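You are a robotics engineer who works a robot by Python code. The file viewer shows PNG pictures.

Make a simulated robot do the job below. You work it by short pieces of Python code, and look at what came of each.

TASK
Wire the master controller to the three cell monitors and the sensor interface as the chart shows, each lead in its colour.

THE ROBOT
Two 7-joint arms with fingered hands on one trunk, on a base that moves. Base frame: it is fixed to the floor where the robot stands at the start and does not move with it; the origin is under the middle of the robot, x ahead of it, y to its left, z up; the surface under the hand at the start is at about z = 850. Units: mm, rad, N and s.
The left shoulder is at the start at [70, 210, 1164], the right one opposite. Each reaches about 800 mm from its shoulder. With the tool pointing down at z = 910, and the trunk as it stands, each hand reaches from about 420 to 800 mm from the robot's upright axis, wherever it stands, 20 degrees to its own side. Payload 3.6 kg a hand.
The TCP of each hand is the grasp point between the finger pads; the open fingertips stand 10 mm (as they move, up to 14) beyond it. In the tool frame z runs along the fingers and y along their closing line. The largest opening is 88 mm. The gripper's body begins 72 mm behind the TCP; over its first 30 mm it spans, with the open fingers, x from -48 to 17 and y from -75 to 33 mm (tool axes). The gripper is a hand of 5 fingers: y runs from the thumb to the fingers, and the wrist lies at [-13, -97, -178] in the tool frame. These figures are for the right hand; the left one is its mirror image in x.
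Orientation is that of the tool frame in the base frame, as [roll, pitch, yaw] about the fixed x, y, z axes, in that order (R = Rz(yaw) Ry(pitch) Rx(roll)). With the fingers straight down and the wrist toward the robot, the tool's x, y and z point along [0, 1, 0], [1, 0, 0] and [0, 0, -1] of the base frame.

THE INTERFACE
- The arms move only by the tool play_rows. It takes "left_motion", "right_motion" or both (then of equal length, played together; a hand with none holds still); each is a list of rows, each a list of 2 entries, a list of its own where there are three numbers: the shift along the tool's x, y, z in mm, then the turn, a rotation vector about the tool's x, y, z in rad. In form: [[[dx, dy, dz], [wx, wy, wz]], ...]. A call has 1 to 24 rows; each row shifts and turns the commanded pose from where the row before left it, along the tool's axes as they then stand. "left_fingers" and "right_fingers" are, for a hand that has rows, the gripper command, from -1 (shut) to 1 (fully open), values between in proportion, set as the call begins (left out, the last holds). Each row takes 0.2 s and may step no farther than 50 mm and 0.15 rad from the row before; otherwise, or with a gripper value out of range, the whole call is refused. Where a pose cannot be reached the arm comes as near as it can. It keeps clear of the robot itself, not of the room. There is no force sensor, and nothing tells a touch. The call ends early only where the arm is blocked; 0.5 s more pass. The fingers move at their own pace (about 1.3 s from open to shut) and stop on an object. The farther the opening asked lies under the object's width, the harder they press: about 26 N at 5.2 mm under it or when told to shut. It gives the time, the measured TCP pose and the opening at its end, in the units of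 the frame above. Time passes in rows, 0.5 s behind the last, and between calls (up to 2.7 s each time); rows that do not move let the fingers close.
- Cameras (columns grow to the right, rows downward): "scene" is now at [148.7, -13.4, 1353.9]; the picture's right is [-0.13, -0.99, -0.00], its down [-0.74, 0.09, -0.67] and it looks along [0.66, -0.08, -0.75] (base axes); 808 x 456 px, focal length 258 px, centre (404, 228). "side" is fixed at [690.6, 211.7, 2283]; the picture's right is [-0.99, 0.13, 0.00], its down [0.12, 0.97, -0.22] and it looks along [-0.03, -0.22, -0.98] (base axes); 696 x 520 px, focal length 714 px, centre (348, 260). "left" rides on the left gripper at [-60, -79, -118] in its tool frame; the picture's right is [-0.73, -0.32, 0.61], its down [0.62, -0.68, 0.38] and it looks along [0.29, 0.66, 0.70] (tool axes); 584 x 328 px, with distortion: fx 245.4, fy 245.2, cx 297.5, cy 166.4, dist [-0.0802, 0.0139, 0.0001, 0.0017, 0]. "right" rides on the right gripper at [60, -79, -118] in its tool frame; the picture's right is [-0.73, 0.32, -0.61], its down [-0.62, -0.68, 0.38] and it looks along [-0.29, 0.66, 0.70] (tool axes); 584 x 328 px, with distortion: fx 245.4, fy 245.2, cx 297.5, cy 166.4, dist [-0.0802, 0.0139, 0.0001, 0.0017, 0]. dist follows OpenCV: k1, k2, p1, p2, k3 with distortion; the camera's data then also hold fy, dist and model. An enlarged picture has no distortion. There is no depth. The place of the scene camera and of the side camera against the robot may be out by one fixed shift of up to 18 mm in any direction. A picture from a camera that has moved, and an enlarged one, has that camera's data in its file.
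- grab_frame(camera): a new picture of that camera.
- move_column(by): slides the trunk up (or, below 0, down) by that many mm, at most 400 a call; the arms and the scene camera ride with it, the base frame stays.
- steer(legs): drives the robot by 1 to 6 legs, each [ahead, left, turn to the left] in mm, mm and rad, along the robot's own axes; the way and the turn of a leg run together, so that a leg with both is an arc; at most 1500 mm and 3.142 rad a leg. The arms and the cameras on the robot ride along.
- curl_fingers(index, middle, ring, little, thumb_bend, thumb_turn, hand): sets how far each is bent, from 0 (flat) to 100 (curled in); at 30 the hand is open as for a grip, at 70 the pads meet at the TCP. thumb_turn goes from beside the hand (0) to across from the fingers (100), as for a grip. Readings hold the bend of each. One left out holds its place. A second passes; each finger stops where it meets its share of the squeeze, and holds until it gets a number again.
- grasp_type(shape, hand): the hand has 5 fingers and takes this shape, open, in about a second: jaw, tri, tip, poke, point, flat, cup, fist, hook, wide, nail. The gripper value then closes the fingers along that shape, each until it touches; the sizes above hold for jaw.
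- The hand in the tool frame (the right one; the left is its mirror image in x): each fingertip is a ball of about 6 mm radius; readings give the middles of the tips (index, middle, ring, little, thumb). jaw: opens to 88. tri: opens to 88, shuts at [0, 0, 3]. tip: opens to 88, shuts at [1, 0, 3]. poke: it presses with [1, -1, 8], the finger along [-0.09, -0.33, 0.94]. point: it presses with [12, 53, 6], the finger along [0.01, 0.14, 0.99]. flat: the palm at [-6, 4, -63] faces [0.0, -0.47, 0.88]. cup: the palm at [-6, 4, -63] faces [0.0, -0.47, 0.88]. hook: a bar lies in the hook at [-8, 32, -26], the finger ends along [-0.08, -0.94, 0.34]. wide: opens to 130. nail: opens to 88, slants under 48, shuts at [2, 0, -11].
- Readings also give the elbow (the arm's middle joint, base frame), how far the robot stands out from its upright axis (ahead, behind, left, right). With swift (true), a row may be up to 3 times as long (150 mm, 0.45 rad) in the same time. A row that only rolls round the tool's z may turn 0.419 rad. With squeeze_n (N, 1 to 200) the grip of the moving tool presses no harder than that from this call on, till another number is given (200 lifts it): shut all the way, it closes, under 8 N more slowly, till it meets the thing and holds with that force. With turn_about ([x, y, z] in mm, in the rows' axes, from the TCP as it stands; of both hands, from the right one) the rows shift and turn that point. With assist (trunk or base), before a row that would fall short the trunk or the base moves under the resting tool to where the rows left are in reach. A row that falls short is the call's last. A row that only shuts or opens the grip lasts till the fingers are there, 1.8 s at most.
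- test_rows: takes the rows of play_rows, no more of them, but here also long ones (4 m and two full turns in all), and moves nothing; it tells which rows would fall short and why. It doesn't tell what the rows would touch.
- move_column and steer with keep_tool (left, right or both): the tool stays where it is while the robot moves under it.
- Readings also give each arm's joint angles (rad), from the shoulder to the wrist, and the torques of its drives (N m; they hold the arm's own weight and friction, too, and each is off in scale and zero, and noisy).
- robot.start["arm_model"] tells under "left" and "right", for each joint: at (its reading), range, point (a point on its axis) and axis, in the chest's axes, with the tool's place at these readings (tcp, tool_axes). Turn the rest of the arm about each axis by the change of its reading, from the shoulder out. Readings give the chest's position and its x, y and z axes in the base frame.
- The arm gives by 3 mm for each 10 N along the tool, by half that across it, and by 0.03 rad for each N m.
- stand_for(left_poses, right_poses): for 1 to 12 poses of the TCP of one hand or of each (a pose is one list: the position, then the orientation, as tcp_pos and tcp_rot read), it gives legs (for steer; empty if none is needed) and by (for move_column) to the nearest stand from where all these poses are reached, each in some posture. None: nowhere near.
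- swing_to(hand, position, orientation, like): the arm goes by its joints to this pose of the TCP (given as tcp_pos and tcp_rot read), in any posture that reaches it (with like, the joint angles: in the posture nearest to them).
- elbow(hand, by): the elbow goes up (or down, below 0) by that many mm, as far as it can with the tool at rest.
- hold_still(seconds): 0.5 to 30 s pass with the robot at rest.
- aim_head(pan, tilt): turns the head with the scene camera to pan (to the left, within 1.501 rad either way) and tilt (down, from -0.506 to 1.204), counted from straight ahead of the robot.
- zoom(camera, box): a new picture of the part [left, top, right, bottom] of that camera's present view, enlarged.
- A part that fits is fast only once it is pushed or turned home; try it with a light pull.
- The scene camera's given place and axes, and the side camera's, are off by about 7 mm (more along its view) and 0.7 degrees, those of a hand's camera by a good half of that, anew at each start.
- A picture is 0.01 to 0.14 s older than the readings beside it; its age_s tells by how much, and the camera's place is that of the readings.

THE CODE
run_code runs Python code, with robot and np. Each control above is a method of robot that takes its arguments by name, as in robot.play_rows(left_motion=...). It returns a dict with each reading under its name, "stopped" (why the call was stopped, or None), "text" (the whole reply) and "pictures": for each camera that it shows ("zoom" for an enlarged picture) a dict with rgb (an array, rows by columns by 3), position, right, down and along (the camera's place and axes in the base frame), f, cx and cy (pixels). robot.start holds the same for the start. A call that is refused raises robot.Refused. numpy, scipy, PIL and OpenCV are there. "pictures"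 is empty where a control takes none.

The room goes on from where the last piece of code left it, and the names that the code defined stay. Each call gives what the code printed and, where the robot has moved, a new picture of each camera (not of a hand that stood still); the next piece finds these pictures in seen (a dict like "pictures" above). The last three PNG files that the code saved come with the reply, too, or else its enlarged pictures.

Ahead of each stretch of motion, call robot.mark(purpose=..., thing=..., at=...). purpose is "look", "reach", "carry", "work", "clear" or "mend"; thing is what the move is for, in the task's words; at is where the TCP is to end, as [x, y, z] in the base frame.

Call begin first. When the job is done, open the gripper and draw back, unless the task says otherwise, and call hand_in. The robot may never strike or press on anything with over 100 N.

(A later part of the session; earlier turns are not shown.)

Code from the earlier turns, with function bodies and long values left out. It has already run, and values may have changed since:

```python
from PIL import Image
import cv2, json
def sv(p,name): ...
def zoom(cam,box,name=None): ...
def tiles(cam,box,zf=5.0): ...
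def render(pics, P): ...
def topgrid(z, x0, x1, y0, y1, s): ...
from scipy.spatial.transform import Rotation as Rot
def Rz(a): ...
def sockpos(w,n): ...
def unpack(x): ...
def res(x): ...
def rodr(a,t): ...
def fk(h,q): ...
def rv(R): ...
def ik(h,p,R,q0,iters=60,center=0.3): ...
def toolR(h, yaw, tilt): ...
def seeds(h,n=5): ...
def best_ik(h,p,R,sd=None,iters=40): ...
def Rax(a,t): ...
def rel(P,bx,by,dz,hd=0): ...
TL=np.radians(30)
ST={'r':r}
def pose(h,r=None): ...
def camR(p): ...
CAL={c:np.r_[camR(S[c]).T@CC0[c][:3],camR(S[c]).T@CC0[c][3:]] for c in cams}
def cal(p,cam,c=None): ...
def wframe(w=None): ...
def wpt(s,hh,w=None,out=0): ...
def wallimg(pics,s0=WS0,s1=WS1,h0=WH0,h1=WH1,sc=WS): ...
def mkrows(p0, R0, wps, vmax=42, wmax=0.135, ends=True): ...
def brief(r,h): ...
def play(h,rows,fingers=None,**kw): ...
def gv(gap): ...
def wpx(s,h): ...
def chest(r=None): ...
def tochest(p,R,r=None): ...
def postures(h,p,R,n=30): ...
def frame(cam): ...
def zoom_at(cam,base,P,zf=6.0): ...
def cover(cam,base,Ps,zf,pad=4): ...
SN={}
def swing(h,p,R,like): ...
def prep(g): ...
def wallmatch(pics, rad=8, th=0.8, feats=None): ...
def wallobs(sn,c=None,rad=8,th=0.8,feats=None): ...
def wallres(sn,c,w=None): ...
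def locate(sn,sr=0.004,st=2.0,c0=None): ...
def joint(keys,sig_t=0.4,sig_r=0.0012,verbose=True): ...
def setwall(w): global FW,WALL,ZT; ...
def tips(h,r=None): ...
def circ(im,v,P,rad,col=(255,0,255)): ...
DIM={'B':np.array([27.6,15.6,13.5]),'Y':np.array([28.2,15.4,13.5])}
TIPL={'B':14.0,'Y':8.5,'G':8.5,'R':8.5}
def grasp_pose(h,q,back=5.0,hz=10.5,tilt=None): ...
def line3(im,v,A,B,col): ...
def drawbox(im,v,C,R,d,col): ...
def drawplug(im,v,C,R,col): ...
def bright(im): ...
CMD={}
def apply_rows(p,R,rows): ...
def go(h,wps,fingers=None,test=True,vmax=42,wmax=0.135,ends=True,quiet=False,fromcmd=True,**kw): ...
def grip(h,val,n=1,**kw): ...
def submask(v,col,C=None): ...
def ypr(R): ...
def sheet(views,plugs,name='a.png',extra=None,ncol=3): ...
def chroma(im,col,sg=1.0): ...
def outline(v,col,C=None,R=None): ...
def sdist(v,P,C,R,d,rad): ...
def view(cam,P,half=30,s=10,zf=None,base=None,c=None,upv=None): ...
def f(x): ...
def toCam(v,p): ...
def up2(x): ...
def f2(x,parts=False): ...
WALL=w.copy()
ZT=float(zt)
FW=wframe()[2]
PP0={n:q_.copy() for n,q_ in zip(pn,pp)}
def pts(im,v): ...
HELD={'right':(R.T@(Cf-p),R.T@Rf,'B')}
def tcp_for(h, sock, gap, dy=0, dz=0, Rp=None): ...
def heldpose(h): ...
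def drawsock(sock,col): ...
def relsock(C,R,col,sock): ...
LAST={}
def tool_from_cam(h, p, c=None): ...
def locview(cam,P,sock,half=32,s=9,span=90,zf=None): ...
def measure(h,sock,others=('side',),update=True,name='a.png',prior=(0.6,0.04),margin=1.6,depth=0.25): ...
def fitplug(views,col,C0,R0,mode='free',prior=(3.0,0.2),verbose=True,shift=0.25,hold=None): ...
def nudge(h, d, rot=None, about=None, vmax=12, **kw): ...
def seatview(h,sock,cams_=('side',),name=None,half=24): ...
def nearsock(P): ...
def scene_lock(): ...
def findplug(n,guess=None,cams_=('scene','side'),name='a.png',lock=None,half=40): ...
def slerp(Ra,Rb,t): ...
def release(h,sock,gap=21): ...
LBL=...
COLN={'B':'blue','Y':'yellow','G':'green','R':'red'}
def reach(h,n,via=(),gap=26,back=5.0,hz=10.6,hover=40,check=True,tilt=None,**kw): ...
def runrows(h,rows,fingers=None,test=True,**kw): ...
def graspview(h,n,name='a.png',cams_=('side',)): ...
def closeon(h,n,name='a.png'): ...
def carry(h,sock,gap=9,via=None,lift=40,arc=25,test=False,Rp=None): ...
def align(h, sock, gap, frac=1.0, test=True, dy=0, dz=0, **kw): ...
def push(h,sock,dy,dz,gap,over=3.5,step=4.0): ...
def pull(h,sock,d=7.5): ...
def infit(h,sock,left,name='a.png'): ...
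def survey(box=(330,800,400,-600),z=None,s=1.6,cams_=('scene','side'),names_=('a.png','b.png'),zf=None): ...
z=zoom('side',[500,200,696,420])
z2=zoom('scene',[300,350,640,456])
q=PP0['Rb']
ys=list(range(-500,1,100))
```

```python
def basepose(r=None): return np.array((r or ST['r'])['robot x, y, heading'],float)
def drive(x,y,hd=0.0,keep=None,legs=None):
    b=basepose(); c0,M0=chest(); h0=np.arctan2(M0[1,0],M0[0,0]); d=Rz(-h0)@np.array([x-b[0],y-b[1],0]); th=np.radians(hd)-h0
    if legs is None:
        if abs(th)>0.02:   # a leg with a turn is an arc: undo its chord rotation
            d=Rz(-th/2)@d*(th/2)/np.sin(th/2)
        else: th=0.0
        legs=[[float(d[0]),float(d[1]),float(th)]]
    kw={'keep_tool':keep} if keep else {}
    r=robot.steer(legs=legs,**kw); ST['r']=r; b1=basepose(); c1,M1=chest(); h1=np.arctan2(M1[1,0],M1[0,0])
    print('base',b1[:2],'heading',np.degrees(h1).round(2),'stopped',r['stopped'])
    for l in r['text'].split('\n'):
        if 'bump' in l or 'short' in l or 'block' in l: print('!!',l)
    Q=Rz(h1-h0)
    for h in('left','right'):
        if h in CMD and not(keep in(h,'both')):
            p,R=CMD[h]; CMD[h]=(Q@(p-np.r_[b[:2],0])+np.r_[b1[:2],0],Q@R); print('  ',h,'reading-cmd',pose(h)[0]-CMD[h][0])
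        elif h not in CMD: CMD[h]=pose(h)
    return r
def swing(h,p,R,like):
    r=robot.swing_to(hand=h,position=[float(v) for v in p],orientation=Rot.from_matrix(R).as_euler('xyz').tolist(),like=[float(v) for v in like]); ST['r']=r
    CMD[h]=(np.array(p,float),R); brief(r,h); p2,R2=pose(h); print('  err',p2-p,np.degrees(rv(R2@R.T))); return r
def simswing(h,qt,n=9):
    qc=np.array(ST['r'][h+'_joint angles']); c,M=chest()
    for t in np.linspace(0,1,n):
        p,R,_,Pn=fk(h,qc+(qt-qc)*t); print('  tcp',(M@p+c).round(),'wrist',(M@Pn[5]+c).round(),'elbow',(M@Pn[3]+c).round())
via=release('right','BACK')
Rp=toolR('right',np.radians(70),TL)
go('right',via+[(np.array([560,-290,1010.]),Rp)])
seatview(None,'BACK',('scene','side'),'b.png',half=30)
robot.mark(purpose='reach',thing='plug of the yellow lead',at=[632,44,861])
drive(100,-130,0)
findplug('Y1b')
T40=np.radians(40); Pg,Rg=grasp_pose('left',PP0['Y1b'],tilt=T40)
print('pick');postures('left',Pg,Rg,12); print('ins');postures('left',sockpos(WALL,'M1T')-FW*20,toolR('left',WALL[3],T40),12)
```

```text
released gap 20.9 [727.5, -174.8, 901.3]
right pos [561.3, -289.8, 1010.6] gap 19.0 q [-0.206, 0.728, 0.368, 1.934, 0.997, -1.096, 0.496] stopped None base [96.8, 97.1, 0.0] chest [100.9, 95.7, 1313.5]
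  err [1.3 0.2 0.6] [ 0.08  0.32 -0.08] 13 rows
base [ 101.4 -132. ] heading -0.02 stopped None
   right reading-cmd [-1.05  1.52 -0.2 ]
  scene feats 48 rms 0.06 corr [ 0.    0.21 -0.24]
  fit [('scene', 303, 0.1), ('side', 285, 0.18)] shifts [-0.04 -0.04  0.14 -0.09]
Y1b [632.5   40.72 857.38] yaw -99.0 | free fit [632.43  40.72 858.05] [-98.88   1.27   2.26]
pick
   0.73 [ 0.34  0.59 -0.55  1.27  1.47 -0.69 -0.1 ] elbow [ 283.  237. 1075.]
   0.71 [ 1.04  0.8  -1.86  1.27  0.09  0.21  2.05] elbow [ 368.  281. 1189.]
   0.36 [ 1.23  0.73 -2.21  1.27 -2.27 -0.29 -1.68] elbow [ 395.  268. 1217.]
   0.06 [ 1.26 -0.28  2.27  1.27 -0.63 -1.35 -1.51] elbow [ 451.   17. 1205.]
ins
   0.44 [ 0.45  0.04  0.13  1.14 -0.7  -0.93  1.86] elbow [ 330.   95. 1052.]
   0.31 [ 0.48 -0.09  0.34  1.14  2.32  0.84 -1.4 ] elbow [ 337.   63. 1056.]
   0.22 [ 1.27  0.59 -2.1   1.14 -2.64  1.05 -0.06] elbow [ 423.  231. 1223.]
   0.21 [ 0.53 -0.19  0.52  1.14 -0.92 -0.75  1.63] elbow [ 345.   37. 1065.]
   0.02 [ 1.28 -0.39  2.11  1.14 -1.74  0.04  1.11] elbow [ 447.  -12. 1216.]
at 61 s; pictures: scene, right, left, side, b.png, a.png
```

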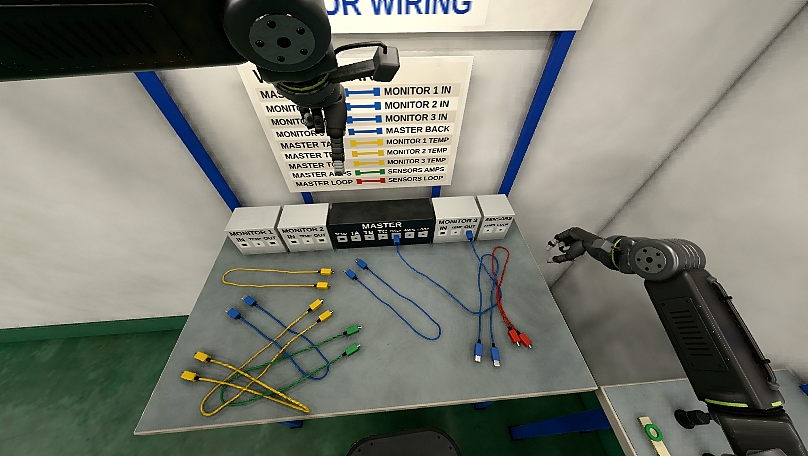

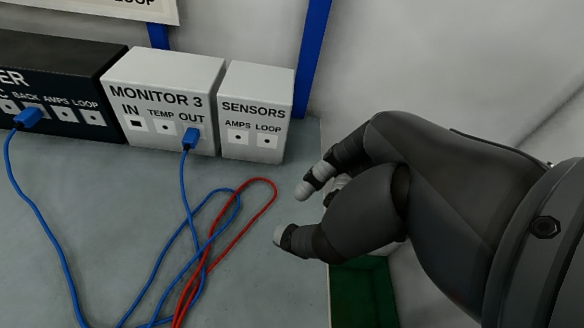

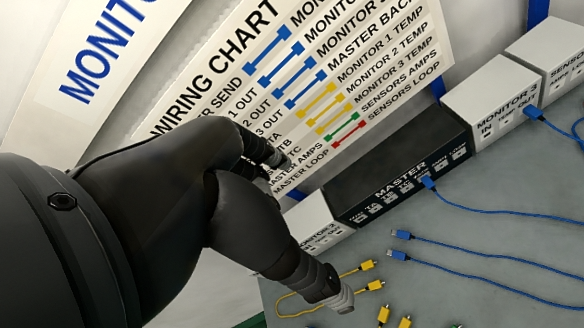

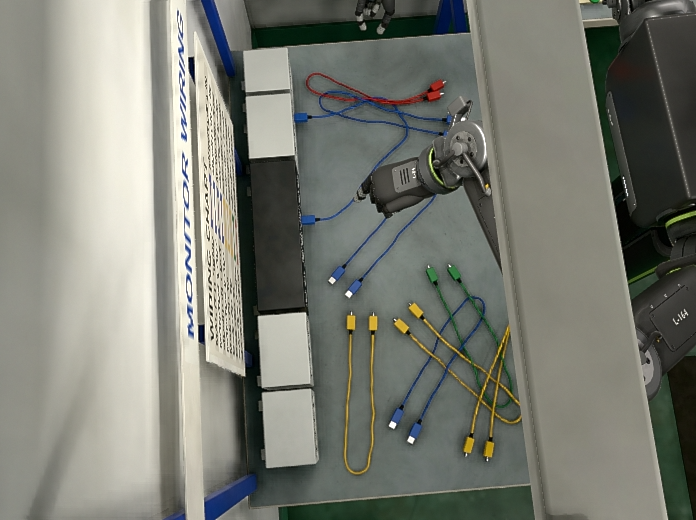

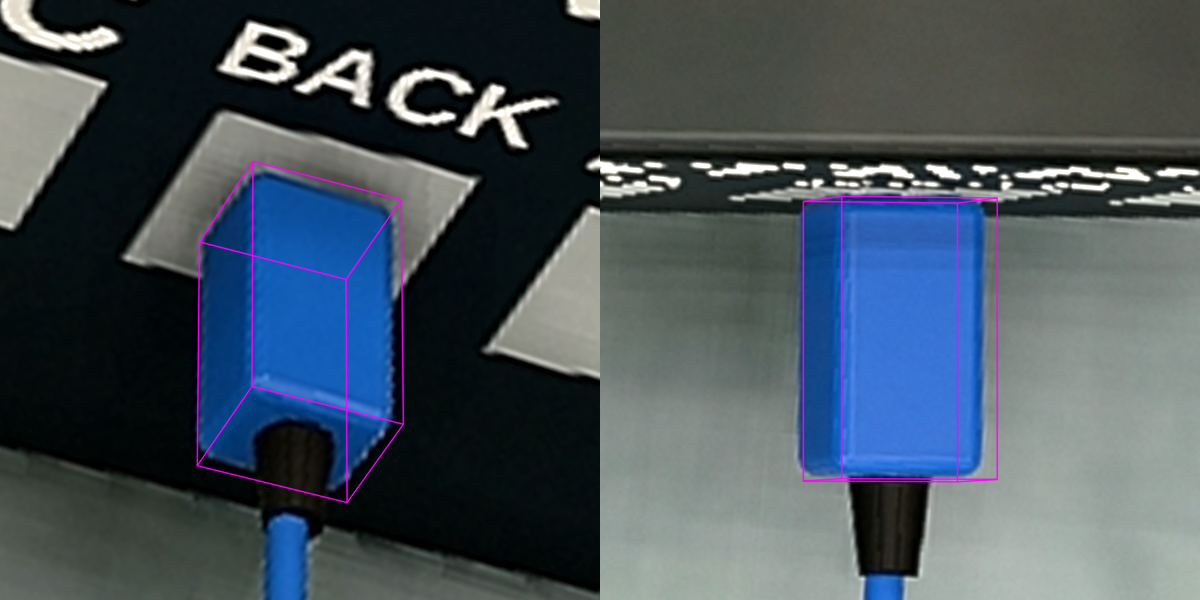

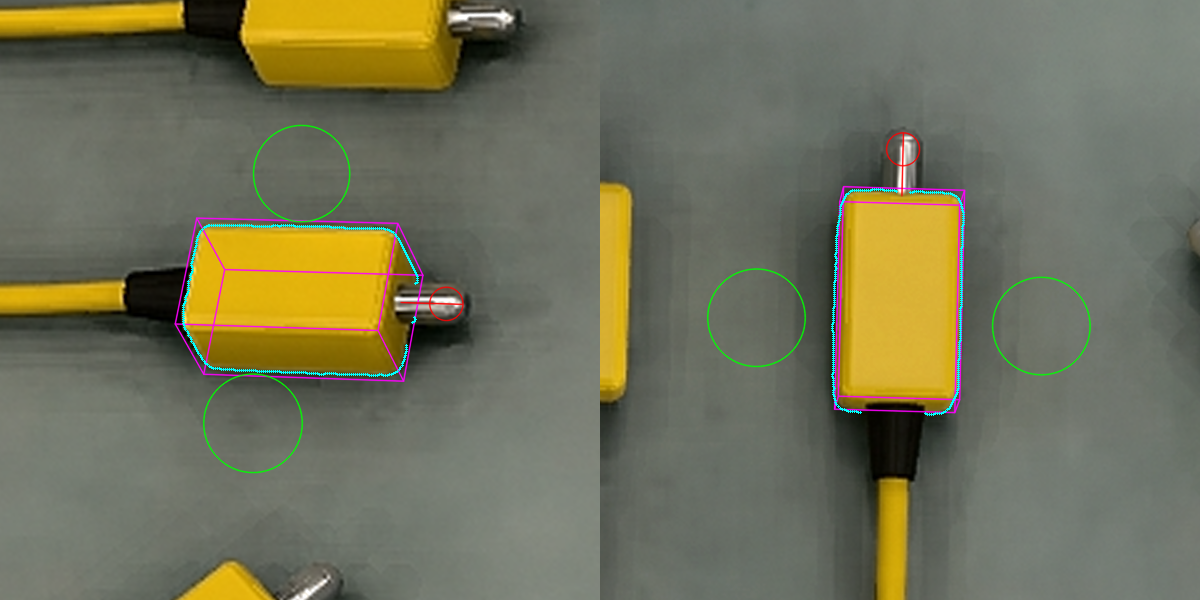

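```python
for k in 'YGR': TIPL[k]=9.2
P=Pg+[0,0,85]
qt,err,mg,_=ik('left',*tochest(P,Rg),[0.2,0.55,-0.25,1.45,1.3,-0.9,0.0],center=0); print(qt,err)
simswing('left',qt)
```

```text
[ 0.27  0.56 -0.29  1.56  1.21 -0.96  0.16] 1.9455351567250448e-07
  tcp [ 598.  -83. 1293.] wrist [ 501.  -71. 1471.] elbow [ 409.  206. 1465.]
  tcp [ 599. -117. 1266.] wrist [ 524.  -69. 1448.] elbow [ 435.  207. 1410.]
  tcp [ 604. -138. 1243.] wrist [ 548.  -57. 1420.] elbow [ 448.  209. 1351.]
  tcp [ 615. -146. 1219.] wrist [ 573.  -36. 1384.] elbow [ 448.  212. 1291.]
  tcp [ 630. -137. 1188.] wrist [ 594.   -5. 1338.] elbow [ 434.  216. 1233.]
  tcp [ 647. -114. 1147.] wrist [ 609.   33. 1281.] elbow [ 408.  220. 1179.]
  tcp [ 658.  -75. 1091.] wrist [ 610.   78. 1215.] elbow [ 371.  225. 1132.]
  tcp [ 656.  -21. 1023.] wrist [ 594.  129. 1144.] elbow [ 324.  231. 1094.]
  tcp [633.  46. 946.] wrist [ 557.  183. 1074.] elbow [ 269.  236. 1069.]
at 61 s; pictures: none, as the robot has not moved
```

```python
swing('left',P,Rg,qt)
SN['l2']=dict(cam='left',base=frame('left'),t=tiles('left',[150,0,584,328],3),r=ST['r'])
m=wallobs(SN['l2']); c,e=locate(SN['l2'],0.004,2); print(len(m),c[3:]-CAL['left'][3:],np.degrees(c[:3]-CAL['left'][:3]),e)
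tp=tips('left'); ims=[]
for cam,zf in [('left',2.5),('scene',6),('side',6)]:
    v=view(cam,tp[0],30,10,zf); im=bright(v['rgb']); circ(im,v,tp[0],6); ims.append(im)
Image.fromarray(np.hstack(ims)).save('a.png')
```

```text
left pos [633.6, 44.8, 945.4] gap 87.8 q [0.274, 0.565, -0.295, 1.569, 1.208, -0.956, 0.168] stopped None base [101.3, -131.9, 0.001] chest [103.7, -128.9, 1312.9]
  err [ 0.32 -0.86 -0.38] [ 0.06 -0.04 -0.2 ]
31 [-0.66 -2.25  0.46] [0.01 0.01 0.17] 0.06693966497594131
at 64 s; pictures: scene, left, side, a.png
```

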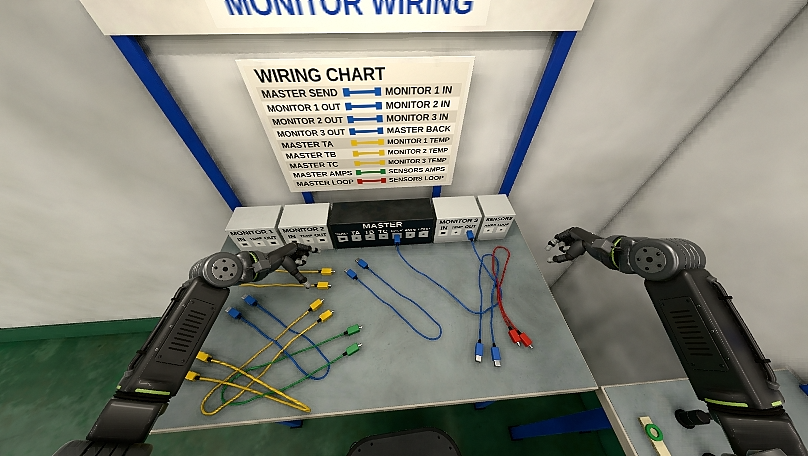

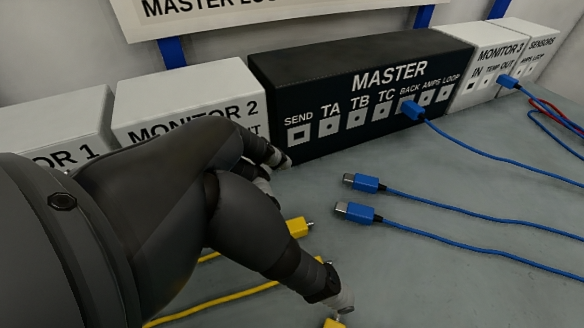

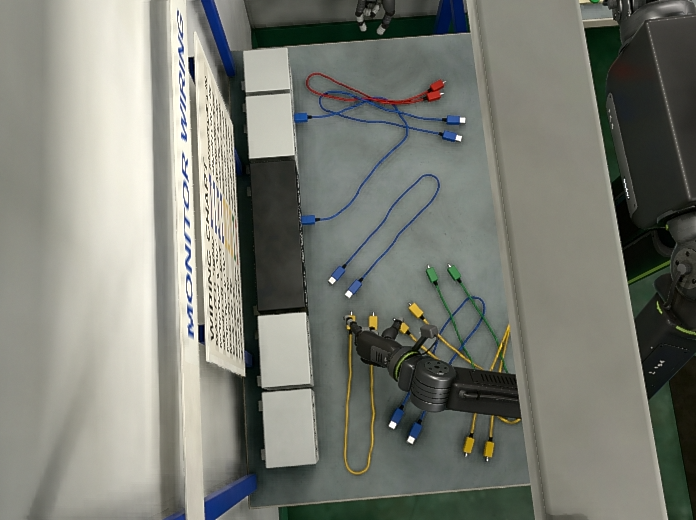

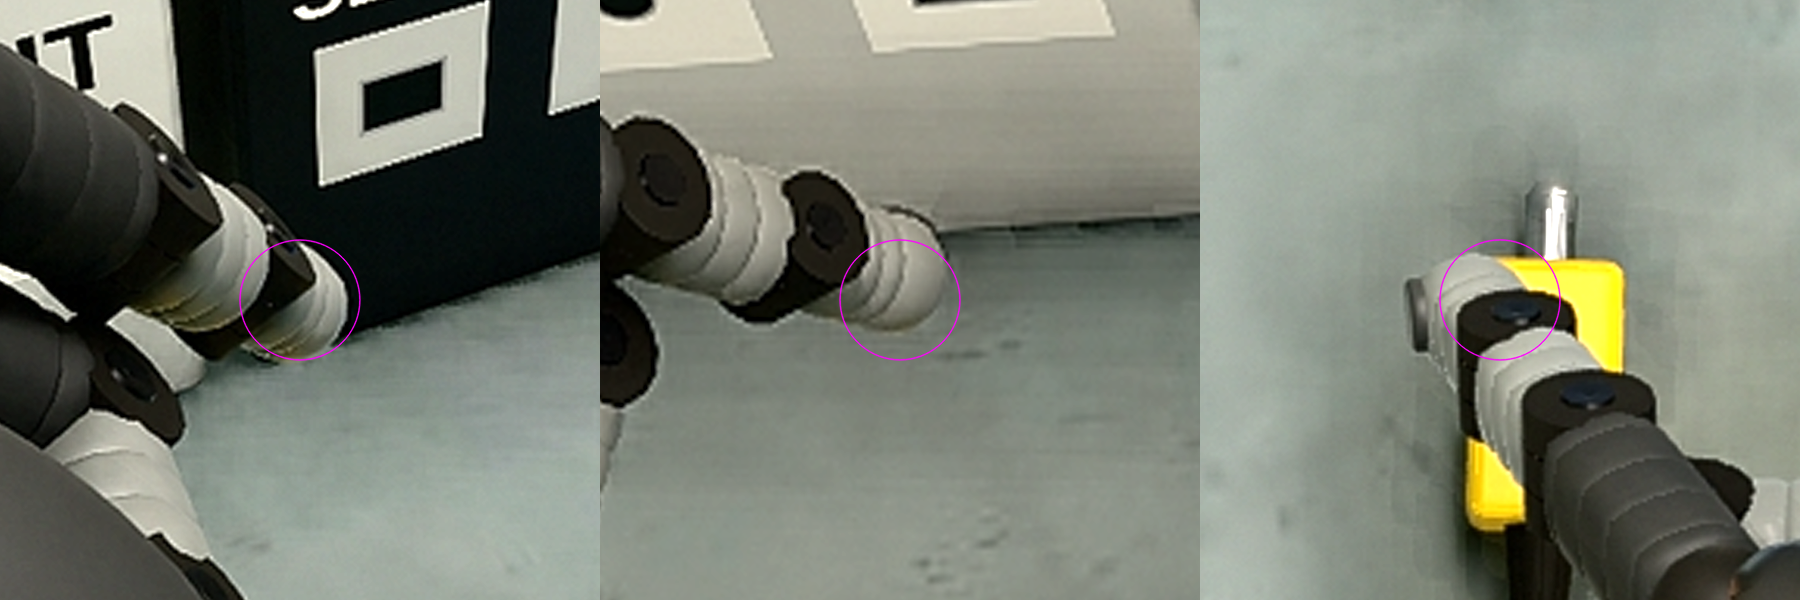

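```python
pw,Rw=tool_from_cam('left',SN['l2']['base'],c); print(pw-CMD['left'][0],np.degrees(rv(Rw@CMD['left'][1].T)))
BIAS={'left':np.array([2.3,0.2,0.6]),'right':np.zeros(3)}
def reach(h,n,via=(),gap=26,back=6.5,hz=None,hover=40,tilt=None,off=(0,0,0),**kw):
    tilt=TL if tilt is None else tilt
    hz=7.7+3.3*np.cos(tilt)-0.5*np.sin(tilt) if hz is None else hz
    q=PP0[n]; Pg,Rg=grasp_pose(h,q,back,hz,tilt); Pg=Pg+Rz(q[2])@np.array(off,float)
    robot.mark(purpose='reach',thing='plug of the %s lead'%COLN[n[0]],at=Pg.tolist())
    Pc=Pg-BIAS[h]; p0,R0=CMD[h]; vm=kw.pop('vmax',42); rows=mkrows(p0,R0,list(via)+[(Pc+[0,0,hover],Rg)],vmax=vm)
    p1,R1=apply_rows(p0,R0,rows); rows+=[[(R1.T@np.array([0,0,-hover*f_])).tolist(),[0,0,0]] for f_ in(0.42,0.33,0.18,0.07)]
    runrows(h,rows,gv(gap) if gap else None,**kw)
    p,R=pose(h); print('  grasp err (plug axes)',Rz(q[2]).T@(p-Pc)); LAST['grasp']=(n,Pg,Rg)
def graspview(h,n,name='a.png',cams_=('side',),margin=5):
    q=PP0[n]; C=np.array([q[0],q[1],ZT+7.1]); R=Rz(q[2])
    vs=[view(cam,C,34,300/34,zf=2.5 if cam==h else 6) for cam in (h,)+tuple(cams_)]
    for v in vs: v['margin']=margin
    C1,R1=fitplug(vs[:1],n[0],C,R,mode='table',shift=0.02,verbose=False); vs[0]['margin']=2
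    C1,R1=fitplug(vs[:1],n[0],C1,R1,prior=(1.5,0.015),shift=0.02)
    pw,Rw=tool_from_cam(h,vs[0]['tiles'][0])
    print('  plug in tool',Rw.T@(C1-pw),'| plug minus TCP (plug axes)',R.T@(C1-pw),'| seen minus known',C1-C,'dyaw',(ypr(R1)[0]-np.degrees(q[2])).round(1))
    sheet(vs,[(C1,R1,n[0])],name,extra=pts); LAST['gv']=(Rw.T@(C1-pw),Rw.T@R1,n[0]); return R.T@(C1-pw)
reach('left','Y1b',tilt=T40,gap=25,hover=30,vmax=14)
graspview('left','Y1b',cams_=('scene','side'))
```

```text
[ 1.59 -0.44  1.44] [ 0.1  -0.   -0.26]
left pos [631.7, 46.3, 858.3] gap 25.5 q [0.262, 0.466, -0.314, 1.29, 1.302, -0.838, -0.133] stopped None base [101.3, -131.9, 0.001] chest [103.7, -129.0, 1312.9]
  grasp err (plug axes) [ 0.56  0.58 -1.29]
  fit [('left', 171, 0.04)] shifts [ 0. -0.]
  plug in tool [-2.42 -0.63  6.29] | plug minus TCP (plug axes) [ 5.89 -0.66 -3.26] | seen minus known [-3.31  0.54 -1.18] dyaw 0.7
at 66 s; pictures: scene, left, side, a.png
```

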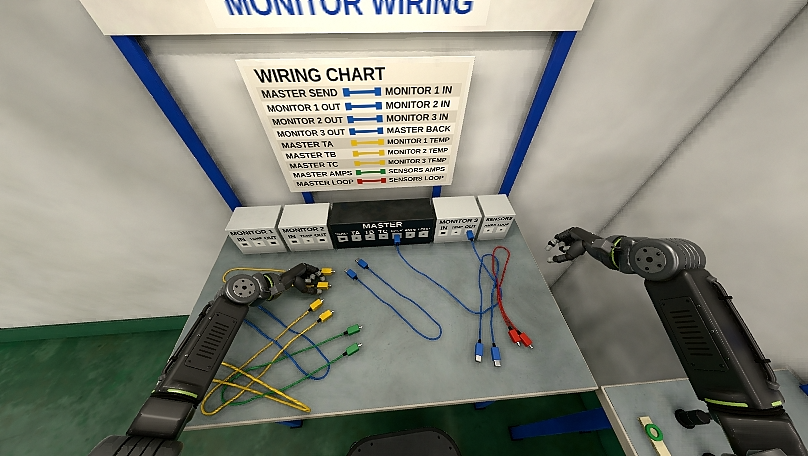

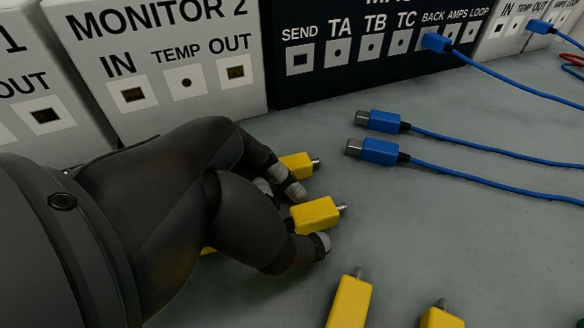

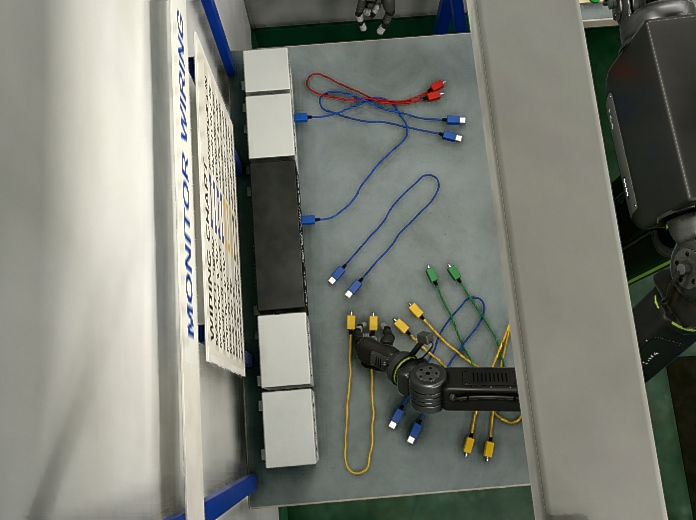

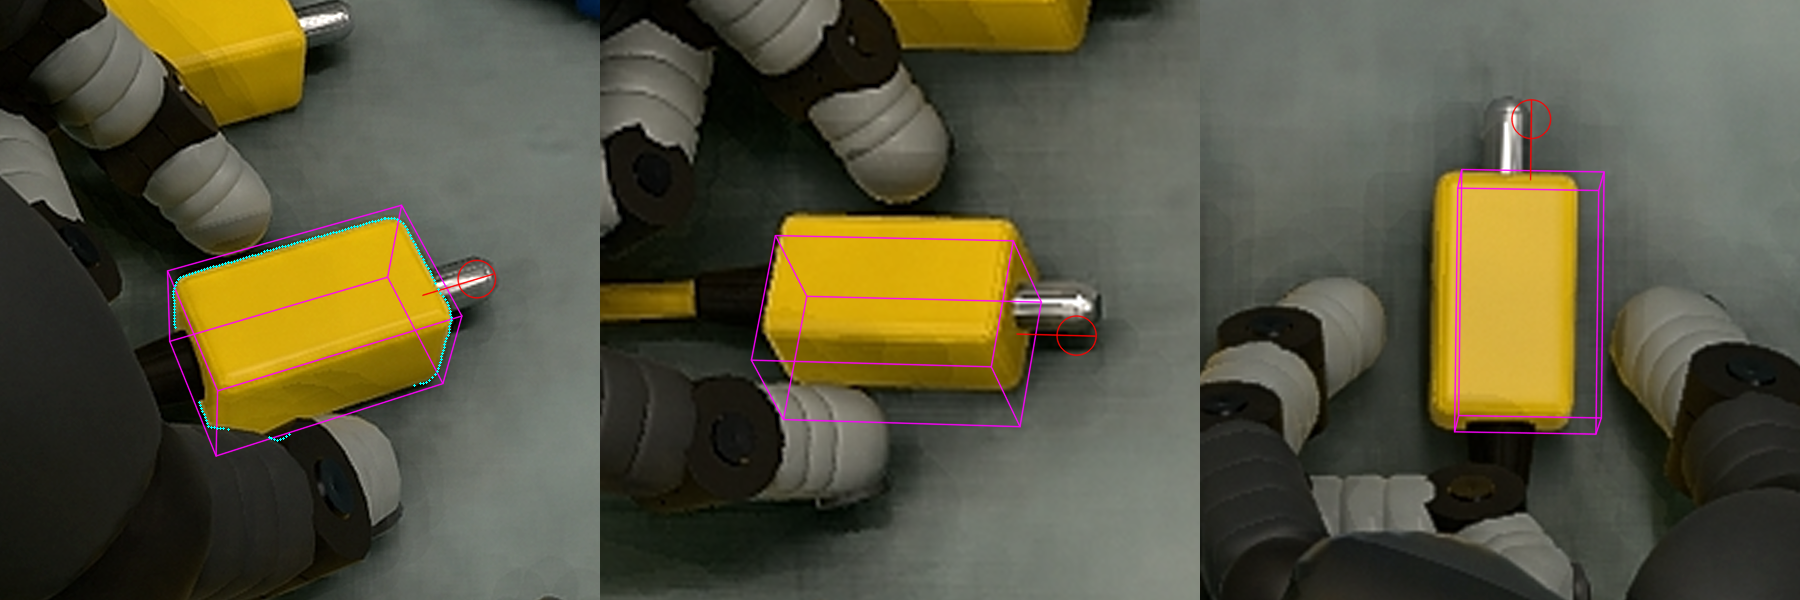

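```python
def carry(h,sock,gap=9,via=None,lift=40,arc=25,test=False,Rp=None,prel=28,vmax=36):
    p,R=CMD[h]; Ps,Rs=tcp_for(h,sock,gap,Rp=Rp); col=HELD[h][2]
    robot.mark(purpose='carry',thing='%s lead to %s'%(COLN[col],LBL[sock]),at=Ps.tolist())
    Ps=Ps-BIAS[h]; pre=Ps-FW*prel+[0,0,6]
    if via is None:
        a=p+[0,0,lift]; mid=(a+pre)/2; mid[2]=max(a[2],pre[2])+arc
        via=[(a,R),(mid,slerp(R,Rs,0.6))] if p[2]<ZT+25 else [(mid,slerp(R,Rs,0.6))]
    elif callable(via): via=via(p,R,pre,Rs)
    rows=mkrows(p,R,list(via)+[(pre,Rs)],vmax=vmax); p1,R1=apply_rows(p,R,rows)
    rows+=[[(R1.T@(Ps-pre)*f_).tolist(),[0,0,0]] for f_ in(0.45,0.33,0.16,0.06)]
    if test: return rows
    return runrows(h,rows)
def closeon(h,n,name='a.png'):
    r=grip(h,-1,n=2); c,Rh,col=LAST['gv']; base=frame(h); pw,Rw=tool_from_cam(h,base)
    C0=pw+Rw@np.array([c[0],0,c[2]]); R0=Rw@Rh
    v=view(h,C0+R0[:,0]*5,32,300/32,zf=3,base=base); v['margin']=3.5; pw,Rw=tool_from_cam(h,v['tiles'][0]); C0=pw+Rw@np.array([c[0],0,c[2]])
    los=(C0-v['position'])/np.linalg.norm(C0-v['position'])
    C,R=fitplug([v],col,C0,R0,prior=(1.5,0.1),shift=0.02,hold=(los,0.8),verbose=False)
    v['margin']=1.5; C,R=fitplug([v],col,C,R,prior=(0.8,0.05),shift=0.02,hold=(los,0.6))
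    print('  held',Rw.T@(C-pw),'was',c,'turned',np.degrees(rv(R0.T@R)))
    HELD[h]=(Rw.T@(C-pw),Rw.T@R,col)
    sheet([v],[(C,R,col)],name,extra=pts)
closeon('left','Y1b','b.png')
carry('left','M1T',gap=10)
measure('left','M1T',prior=(1.2,0.08),margin=2.5,depth=0.5)
```

```text
gap 11.9 tips [-0.5, 10.5, 3.7] [-0.2, -13.6, 2.1] pos [631.8, 46.4, 858.1] None
  fit [('left', 196, 0.04)] shifts [-0.  0.]
  held [-2.26 -0.34  6.23] was [-2.42 -0.63  6.29] turned [-0.24  1.02 -1.84]
left pos [726.2, 225.3, 903.3] gap 12.0 q [0.356, 0.222, -0.141, 1.292, -0.534, -1.082, 2.053] stopped None base [101.3, -131.9, 0.001] chest [104.0, -129.1, 1313.3]
   left wall feats 9 rms 0.06 corr [ 0.19  0.89 -0.82] [-0.03  0.27 -0.09]
  as held: [-11.03  -0.5    1.29] [-0.13  0.   -0.24]
  fit [('left', 183, 0.05)] shifts [-0.  0.]
  TIP vs socket [-9.62 -1.52  2.82] ypr [-3.12 -3.28 -1.46] | moved in hand [-1.24  0.17  0.84] turned [-1.31 -3.24 -3.04]
at 72 s; pictures: scene, left, side, b.png, a.png
```

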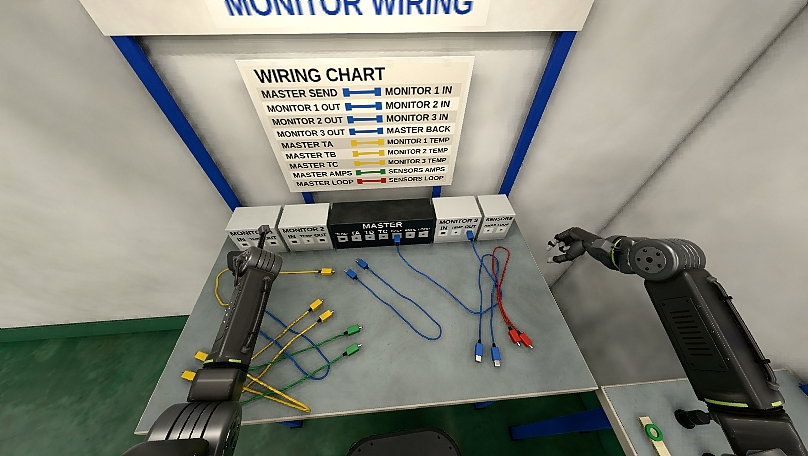

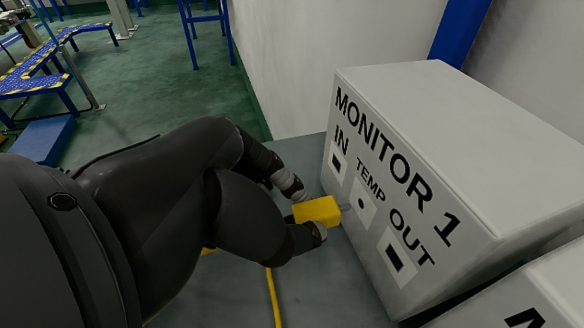

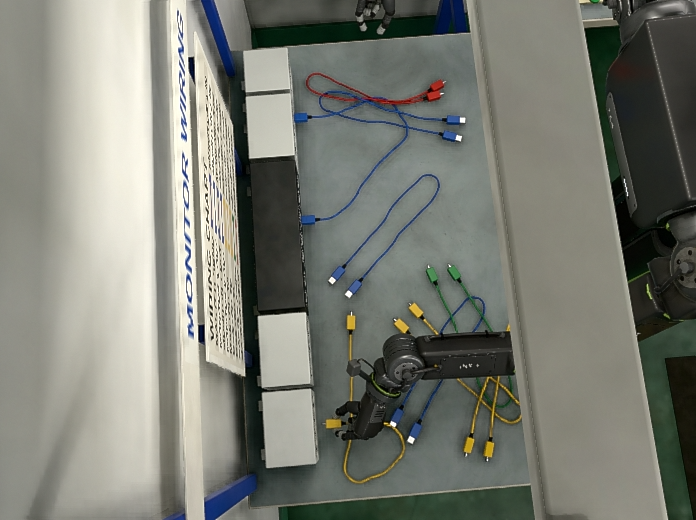

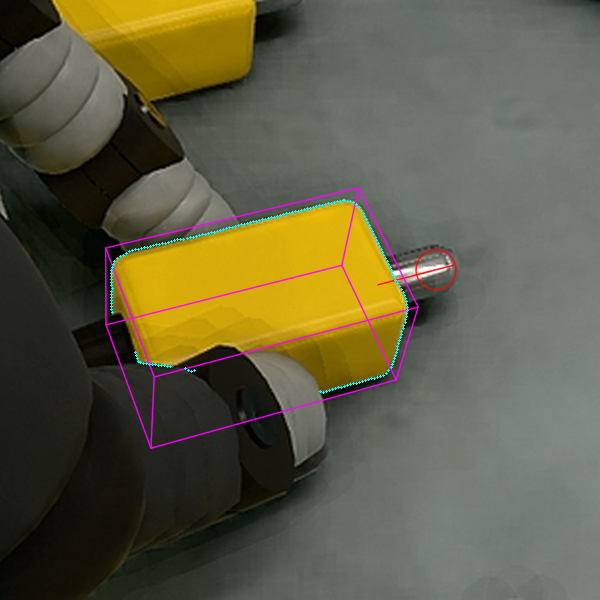

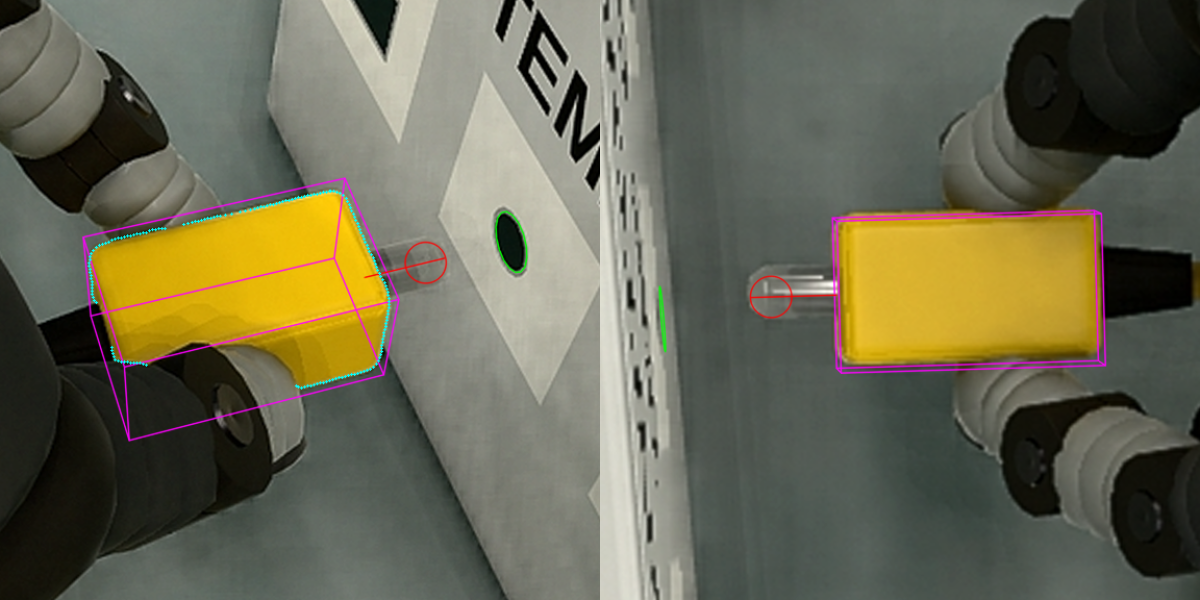

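```python
def align(h,sock,gap,frac=1.0,dy=0,dz=0):
    C,R,col=LAST['C'],LAST['R'],HELD[h][2]; tip=C+R[:,0]*(DIM[col][0]/2+TIPL[col])
    Rd=Rz(WALL[3]); Q=Rot.from_rotvec(rv(Rd@R.T)*frac).as_matrix(); goal=sockpos(WALL,sock)+Rd@np.array([-gap,dy,dz])
    pw=LAST['pw']; pnew=goal+Q@(pw-tip); p,Rc=CMD[h]
    return p+(pnew-pw),Q@Rc
Pn,Rn=align('left','M1T',2.5)
go('left',[(Pn,Rn)],wmax=0.06,vmax=8)
measure('left','M1T',depth=0.4)
```

```text
left pos [732.2, 224.5, 902.8] gap 12.1 q [0.422, 0.19, -0.155, 1.204, -0.59, -1.148, 2.065] stopped None base [101.4, -131.9, 0.001] chest [104.0, -129.3, 1313.3]
  err [-1.08  0.15  0.58] [-0.02  0.03  0.  ] 2 rows
   left wall feats 9 rms 0.08 corr [-1.   -0.42 -0.36] [-0.01  0.28 -0.1 ]
  as held: [-3.38 -0.24 -0.07] [ 0.01 -0.11  0.11]
  fit [('left', 186, 0.05)] shifts [-0.  0.]
  TIP vs socket [-3.02  0.5   0.4 ] ypr [ 1.61 -0.58 -0.92] | moved in hand [-0.47  0.07  0.01] turned [-1.02 -0.48  1.59]
at 73 s; pictures: scene, left, side, a.png
```

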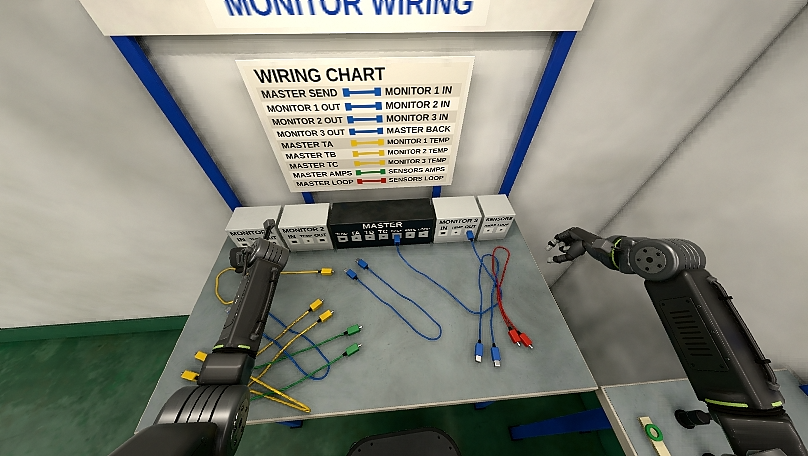

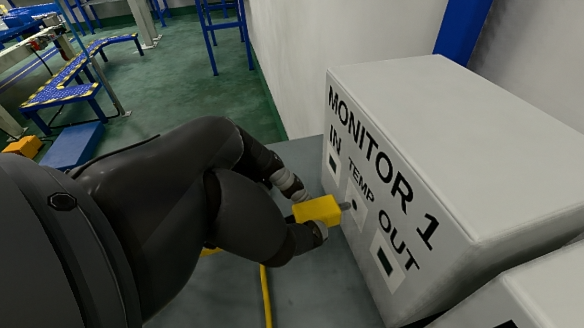

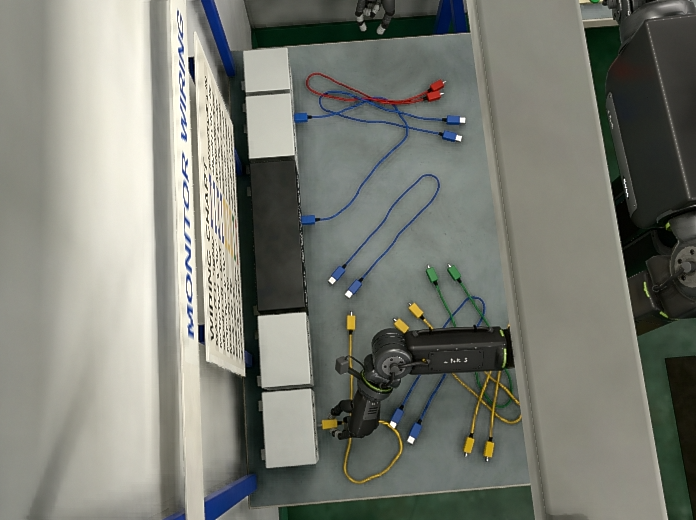

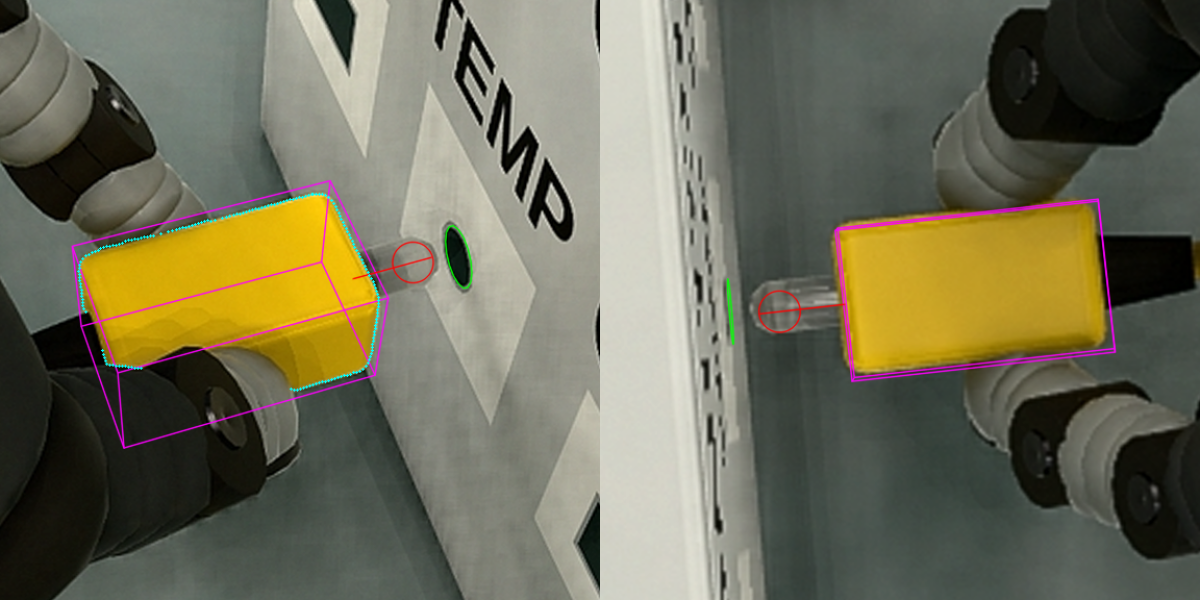

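```python
def push(h,sock,dy,dz,gap,over=6.0,step=3.5,lean=0.8):
    p,R=CMD[h]; col=HELD[h][2]; W=Rz(WALL[3]); tot=gap+TIPL[col]+over; sg=1 if h=='right' else -1
    robot.mark(purpose='work',thing='%s plug into %s'%(COLN[col],LBL[sock]),at=(p+FW*(tot-over)).tolist())
    first=max(gap-1.5,0.3); d=[[first,dy,dz]]; rest=tot-first
    if abs(dy)+abs(dz)>1.0: d.append([0.5,0,0]); rest-=0.5
    n=int(np.ceil(rest/step)); d+=[[rest/n,(sg*lean/(n-1) if i>0 else 0),0] for i in range(n)]
    r=runrows(h,[[(R.T@W@np.array(x)).tolist(),[0,0,0]] for x in d])
    print('  give',W.T@(pose(h)[0]-CMD[h][0]),'torques',r[h+'_joint torques'],'tips',r[h+'_fingertips'][0],r[h+'_fingertips'][4]); return r
push('left','M1T',-0.3,-0.4,3.0)
seatview('left','M1T',name='a.png');
```

```text
left pos [747.8, 222.9, 901.3] gap 10.3 q [0.494, 0.175, -0.161, 1.093, -0.606, -1.115, 2.086] stopped None base [101.3, -131.9, 0.001] chest [100.6, -129.4, 1314.4]
  give [-3.63  0.31 -0.52] torques [16.28, 0.46, 0.27, 5.94, -0.5, 1.89, 0.31] tips [-0.8, 10.9, 3.1] [0.4, -11.1, 1.5]
at 75 s; pictures: scene, left, side, a.png
```

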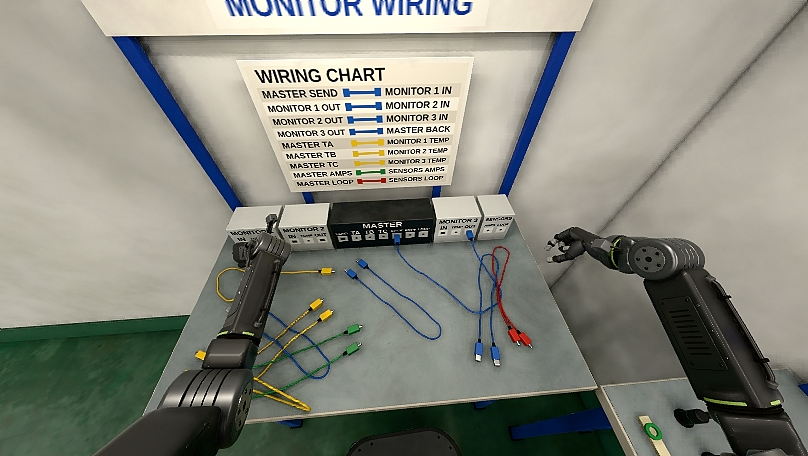

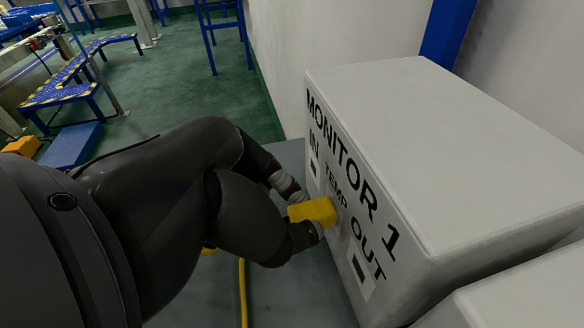

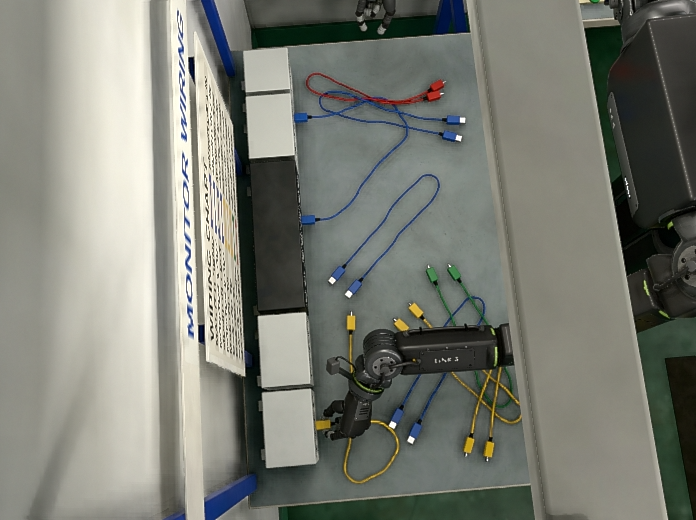

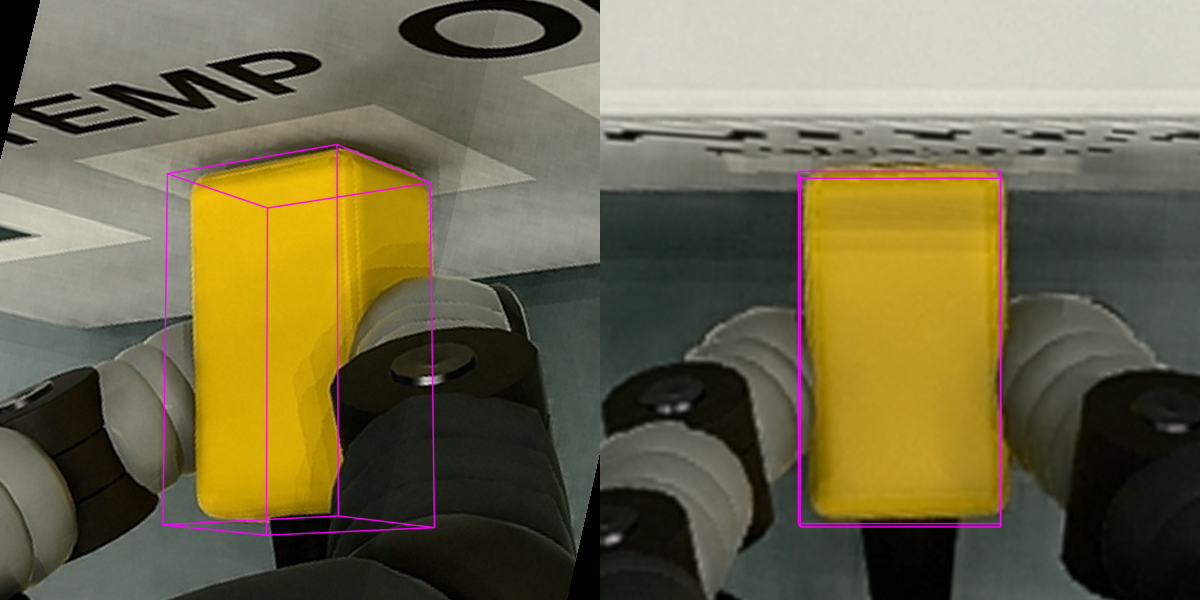

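```python
pull('left','M1T',8.0)
seatview('left','M1T',name='a.png');
```

```text
err [ 0.78 -0.59  0.48] [-0.11 -0.03 -0.07] 3 rows
  pull give [ 0.81 -0.55  0.48] torques [10.78, 2.01, 0.75, 4.39, -0.26, -0.06, 0.05]
at 76 s; pictures: scene, side, a.png
```

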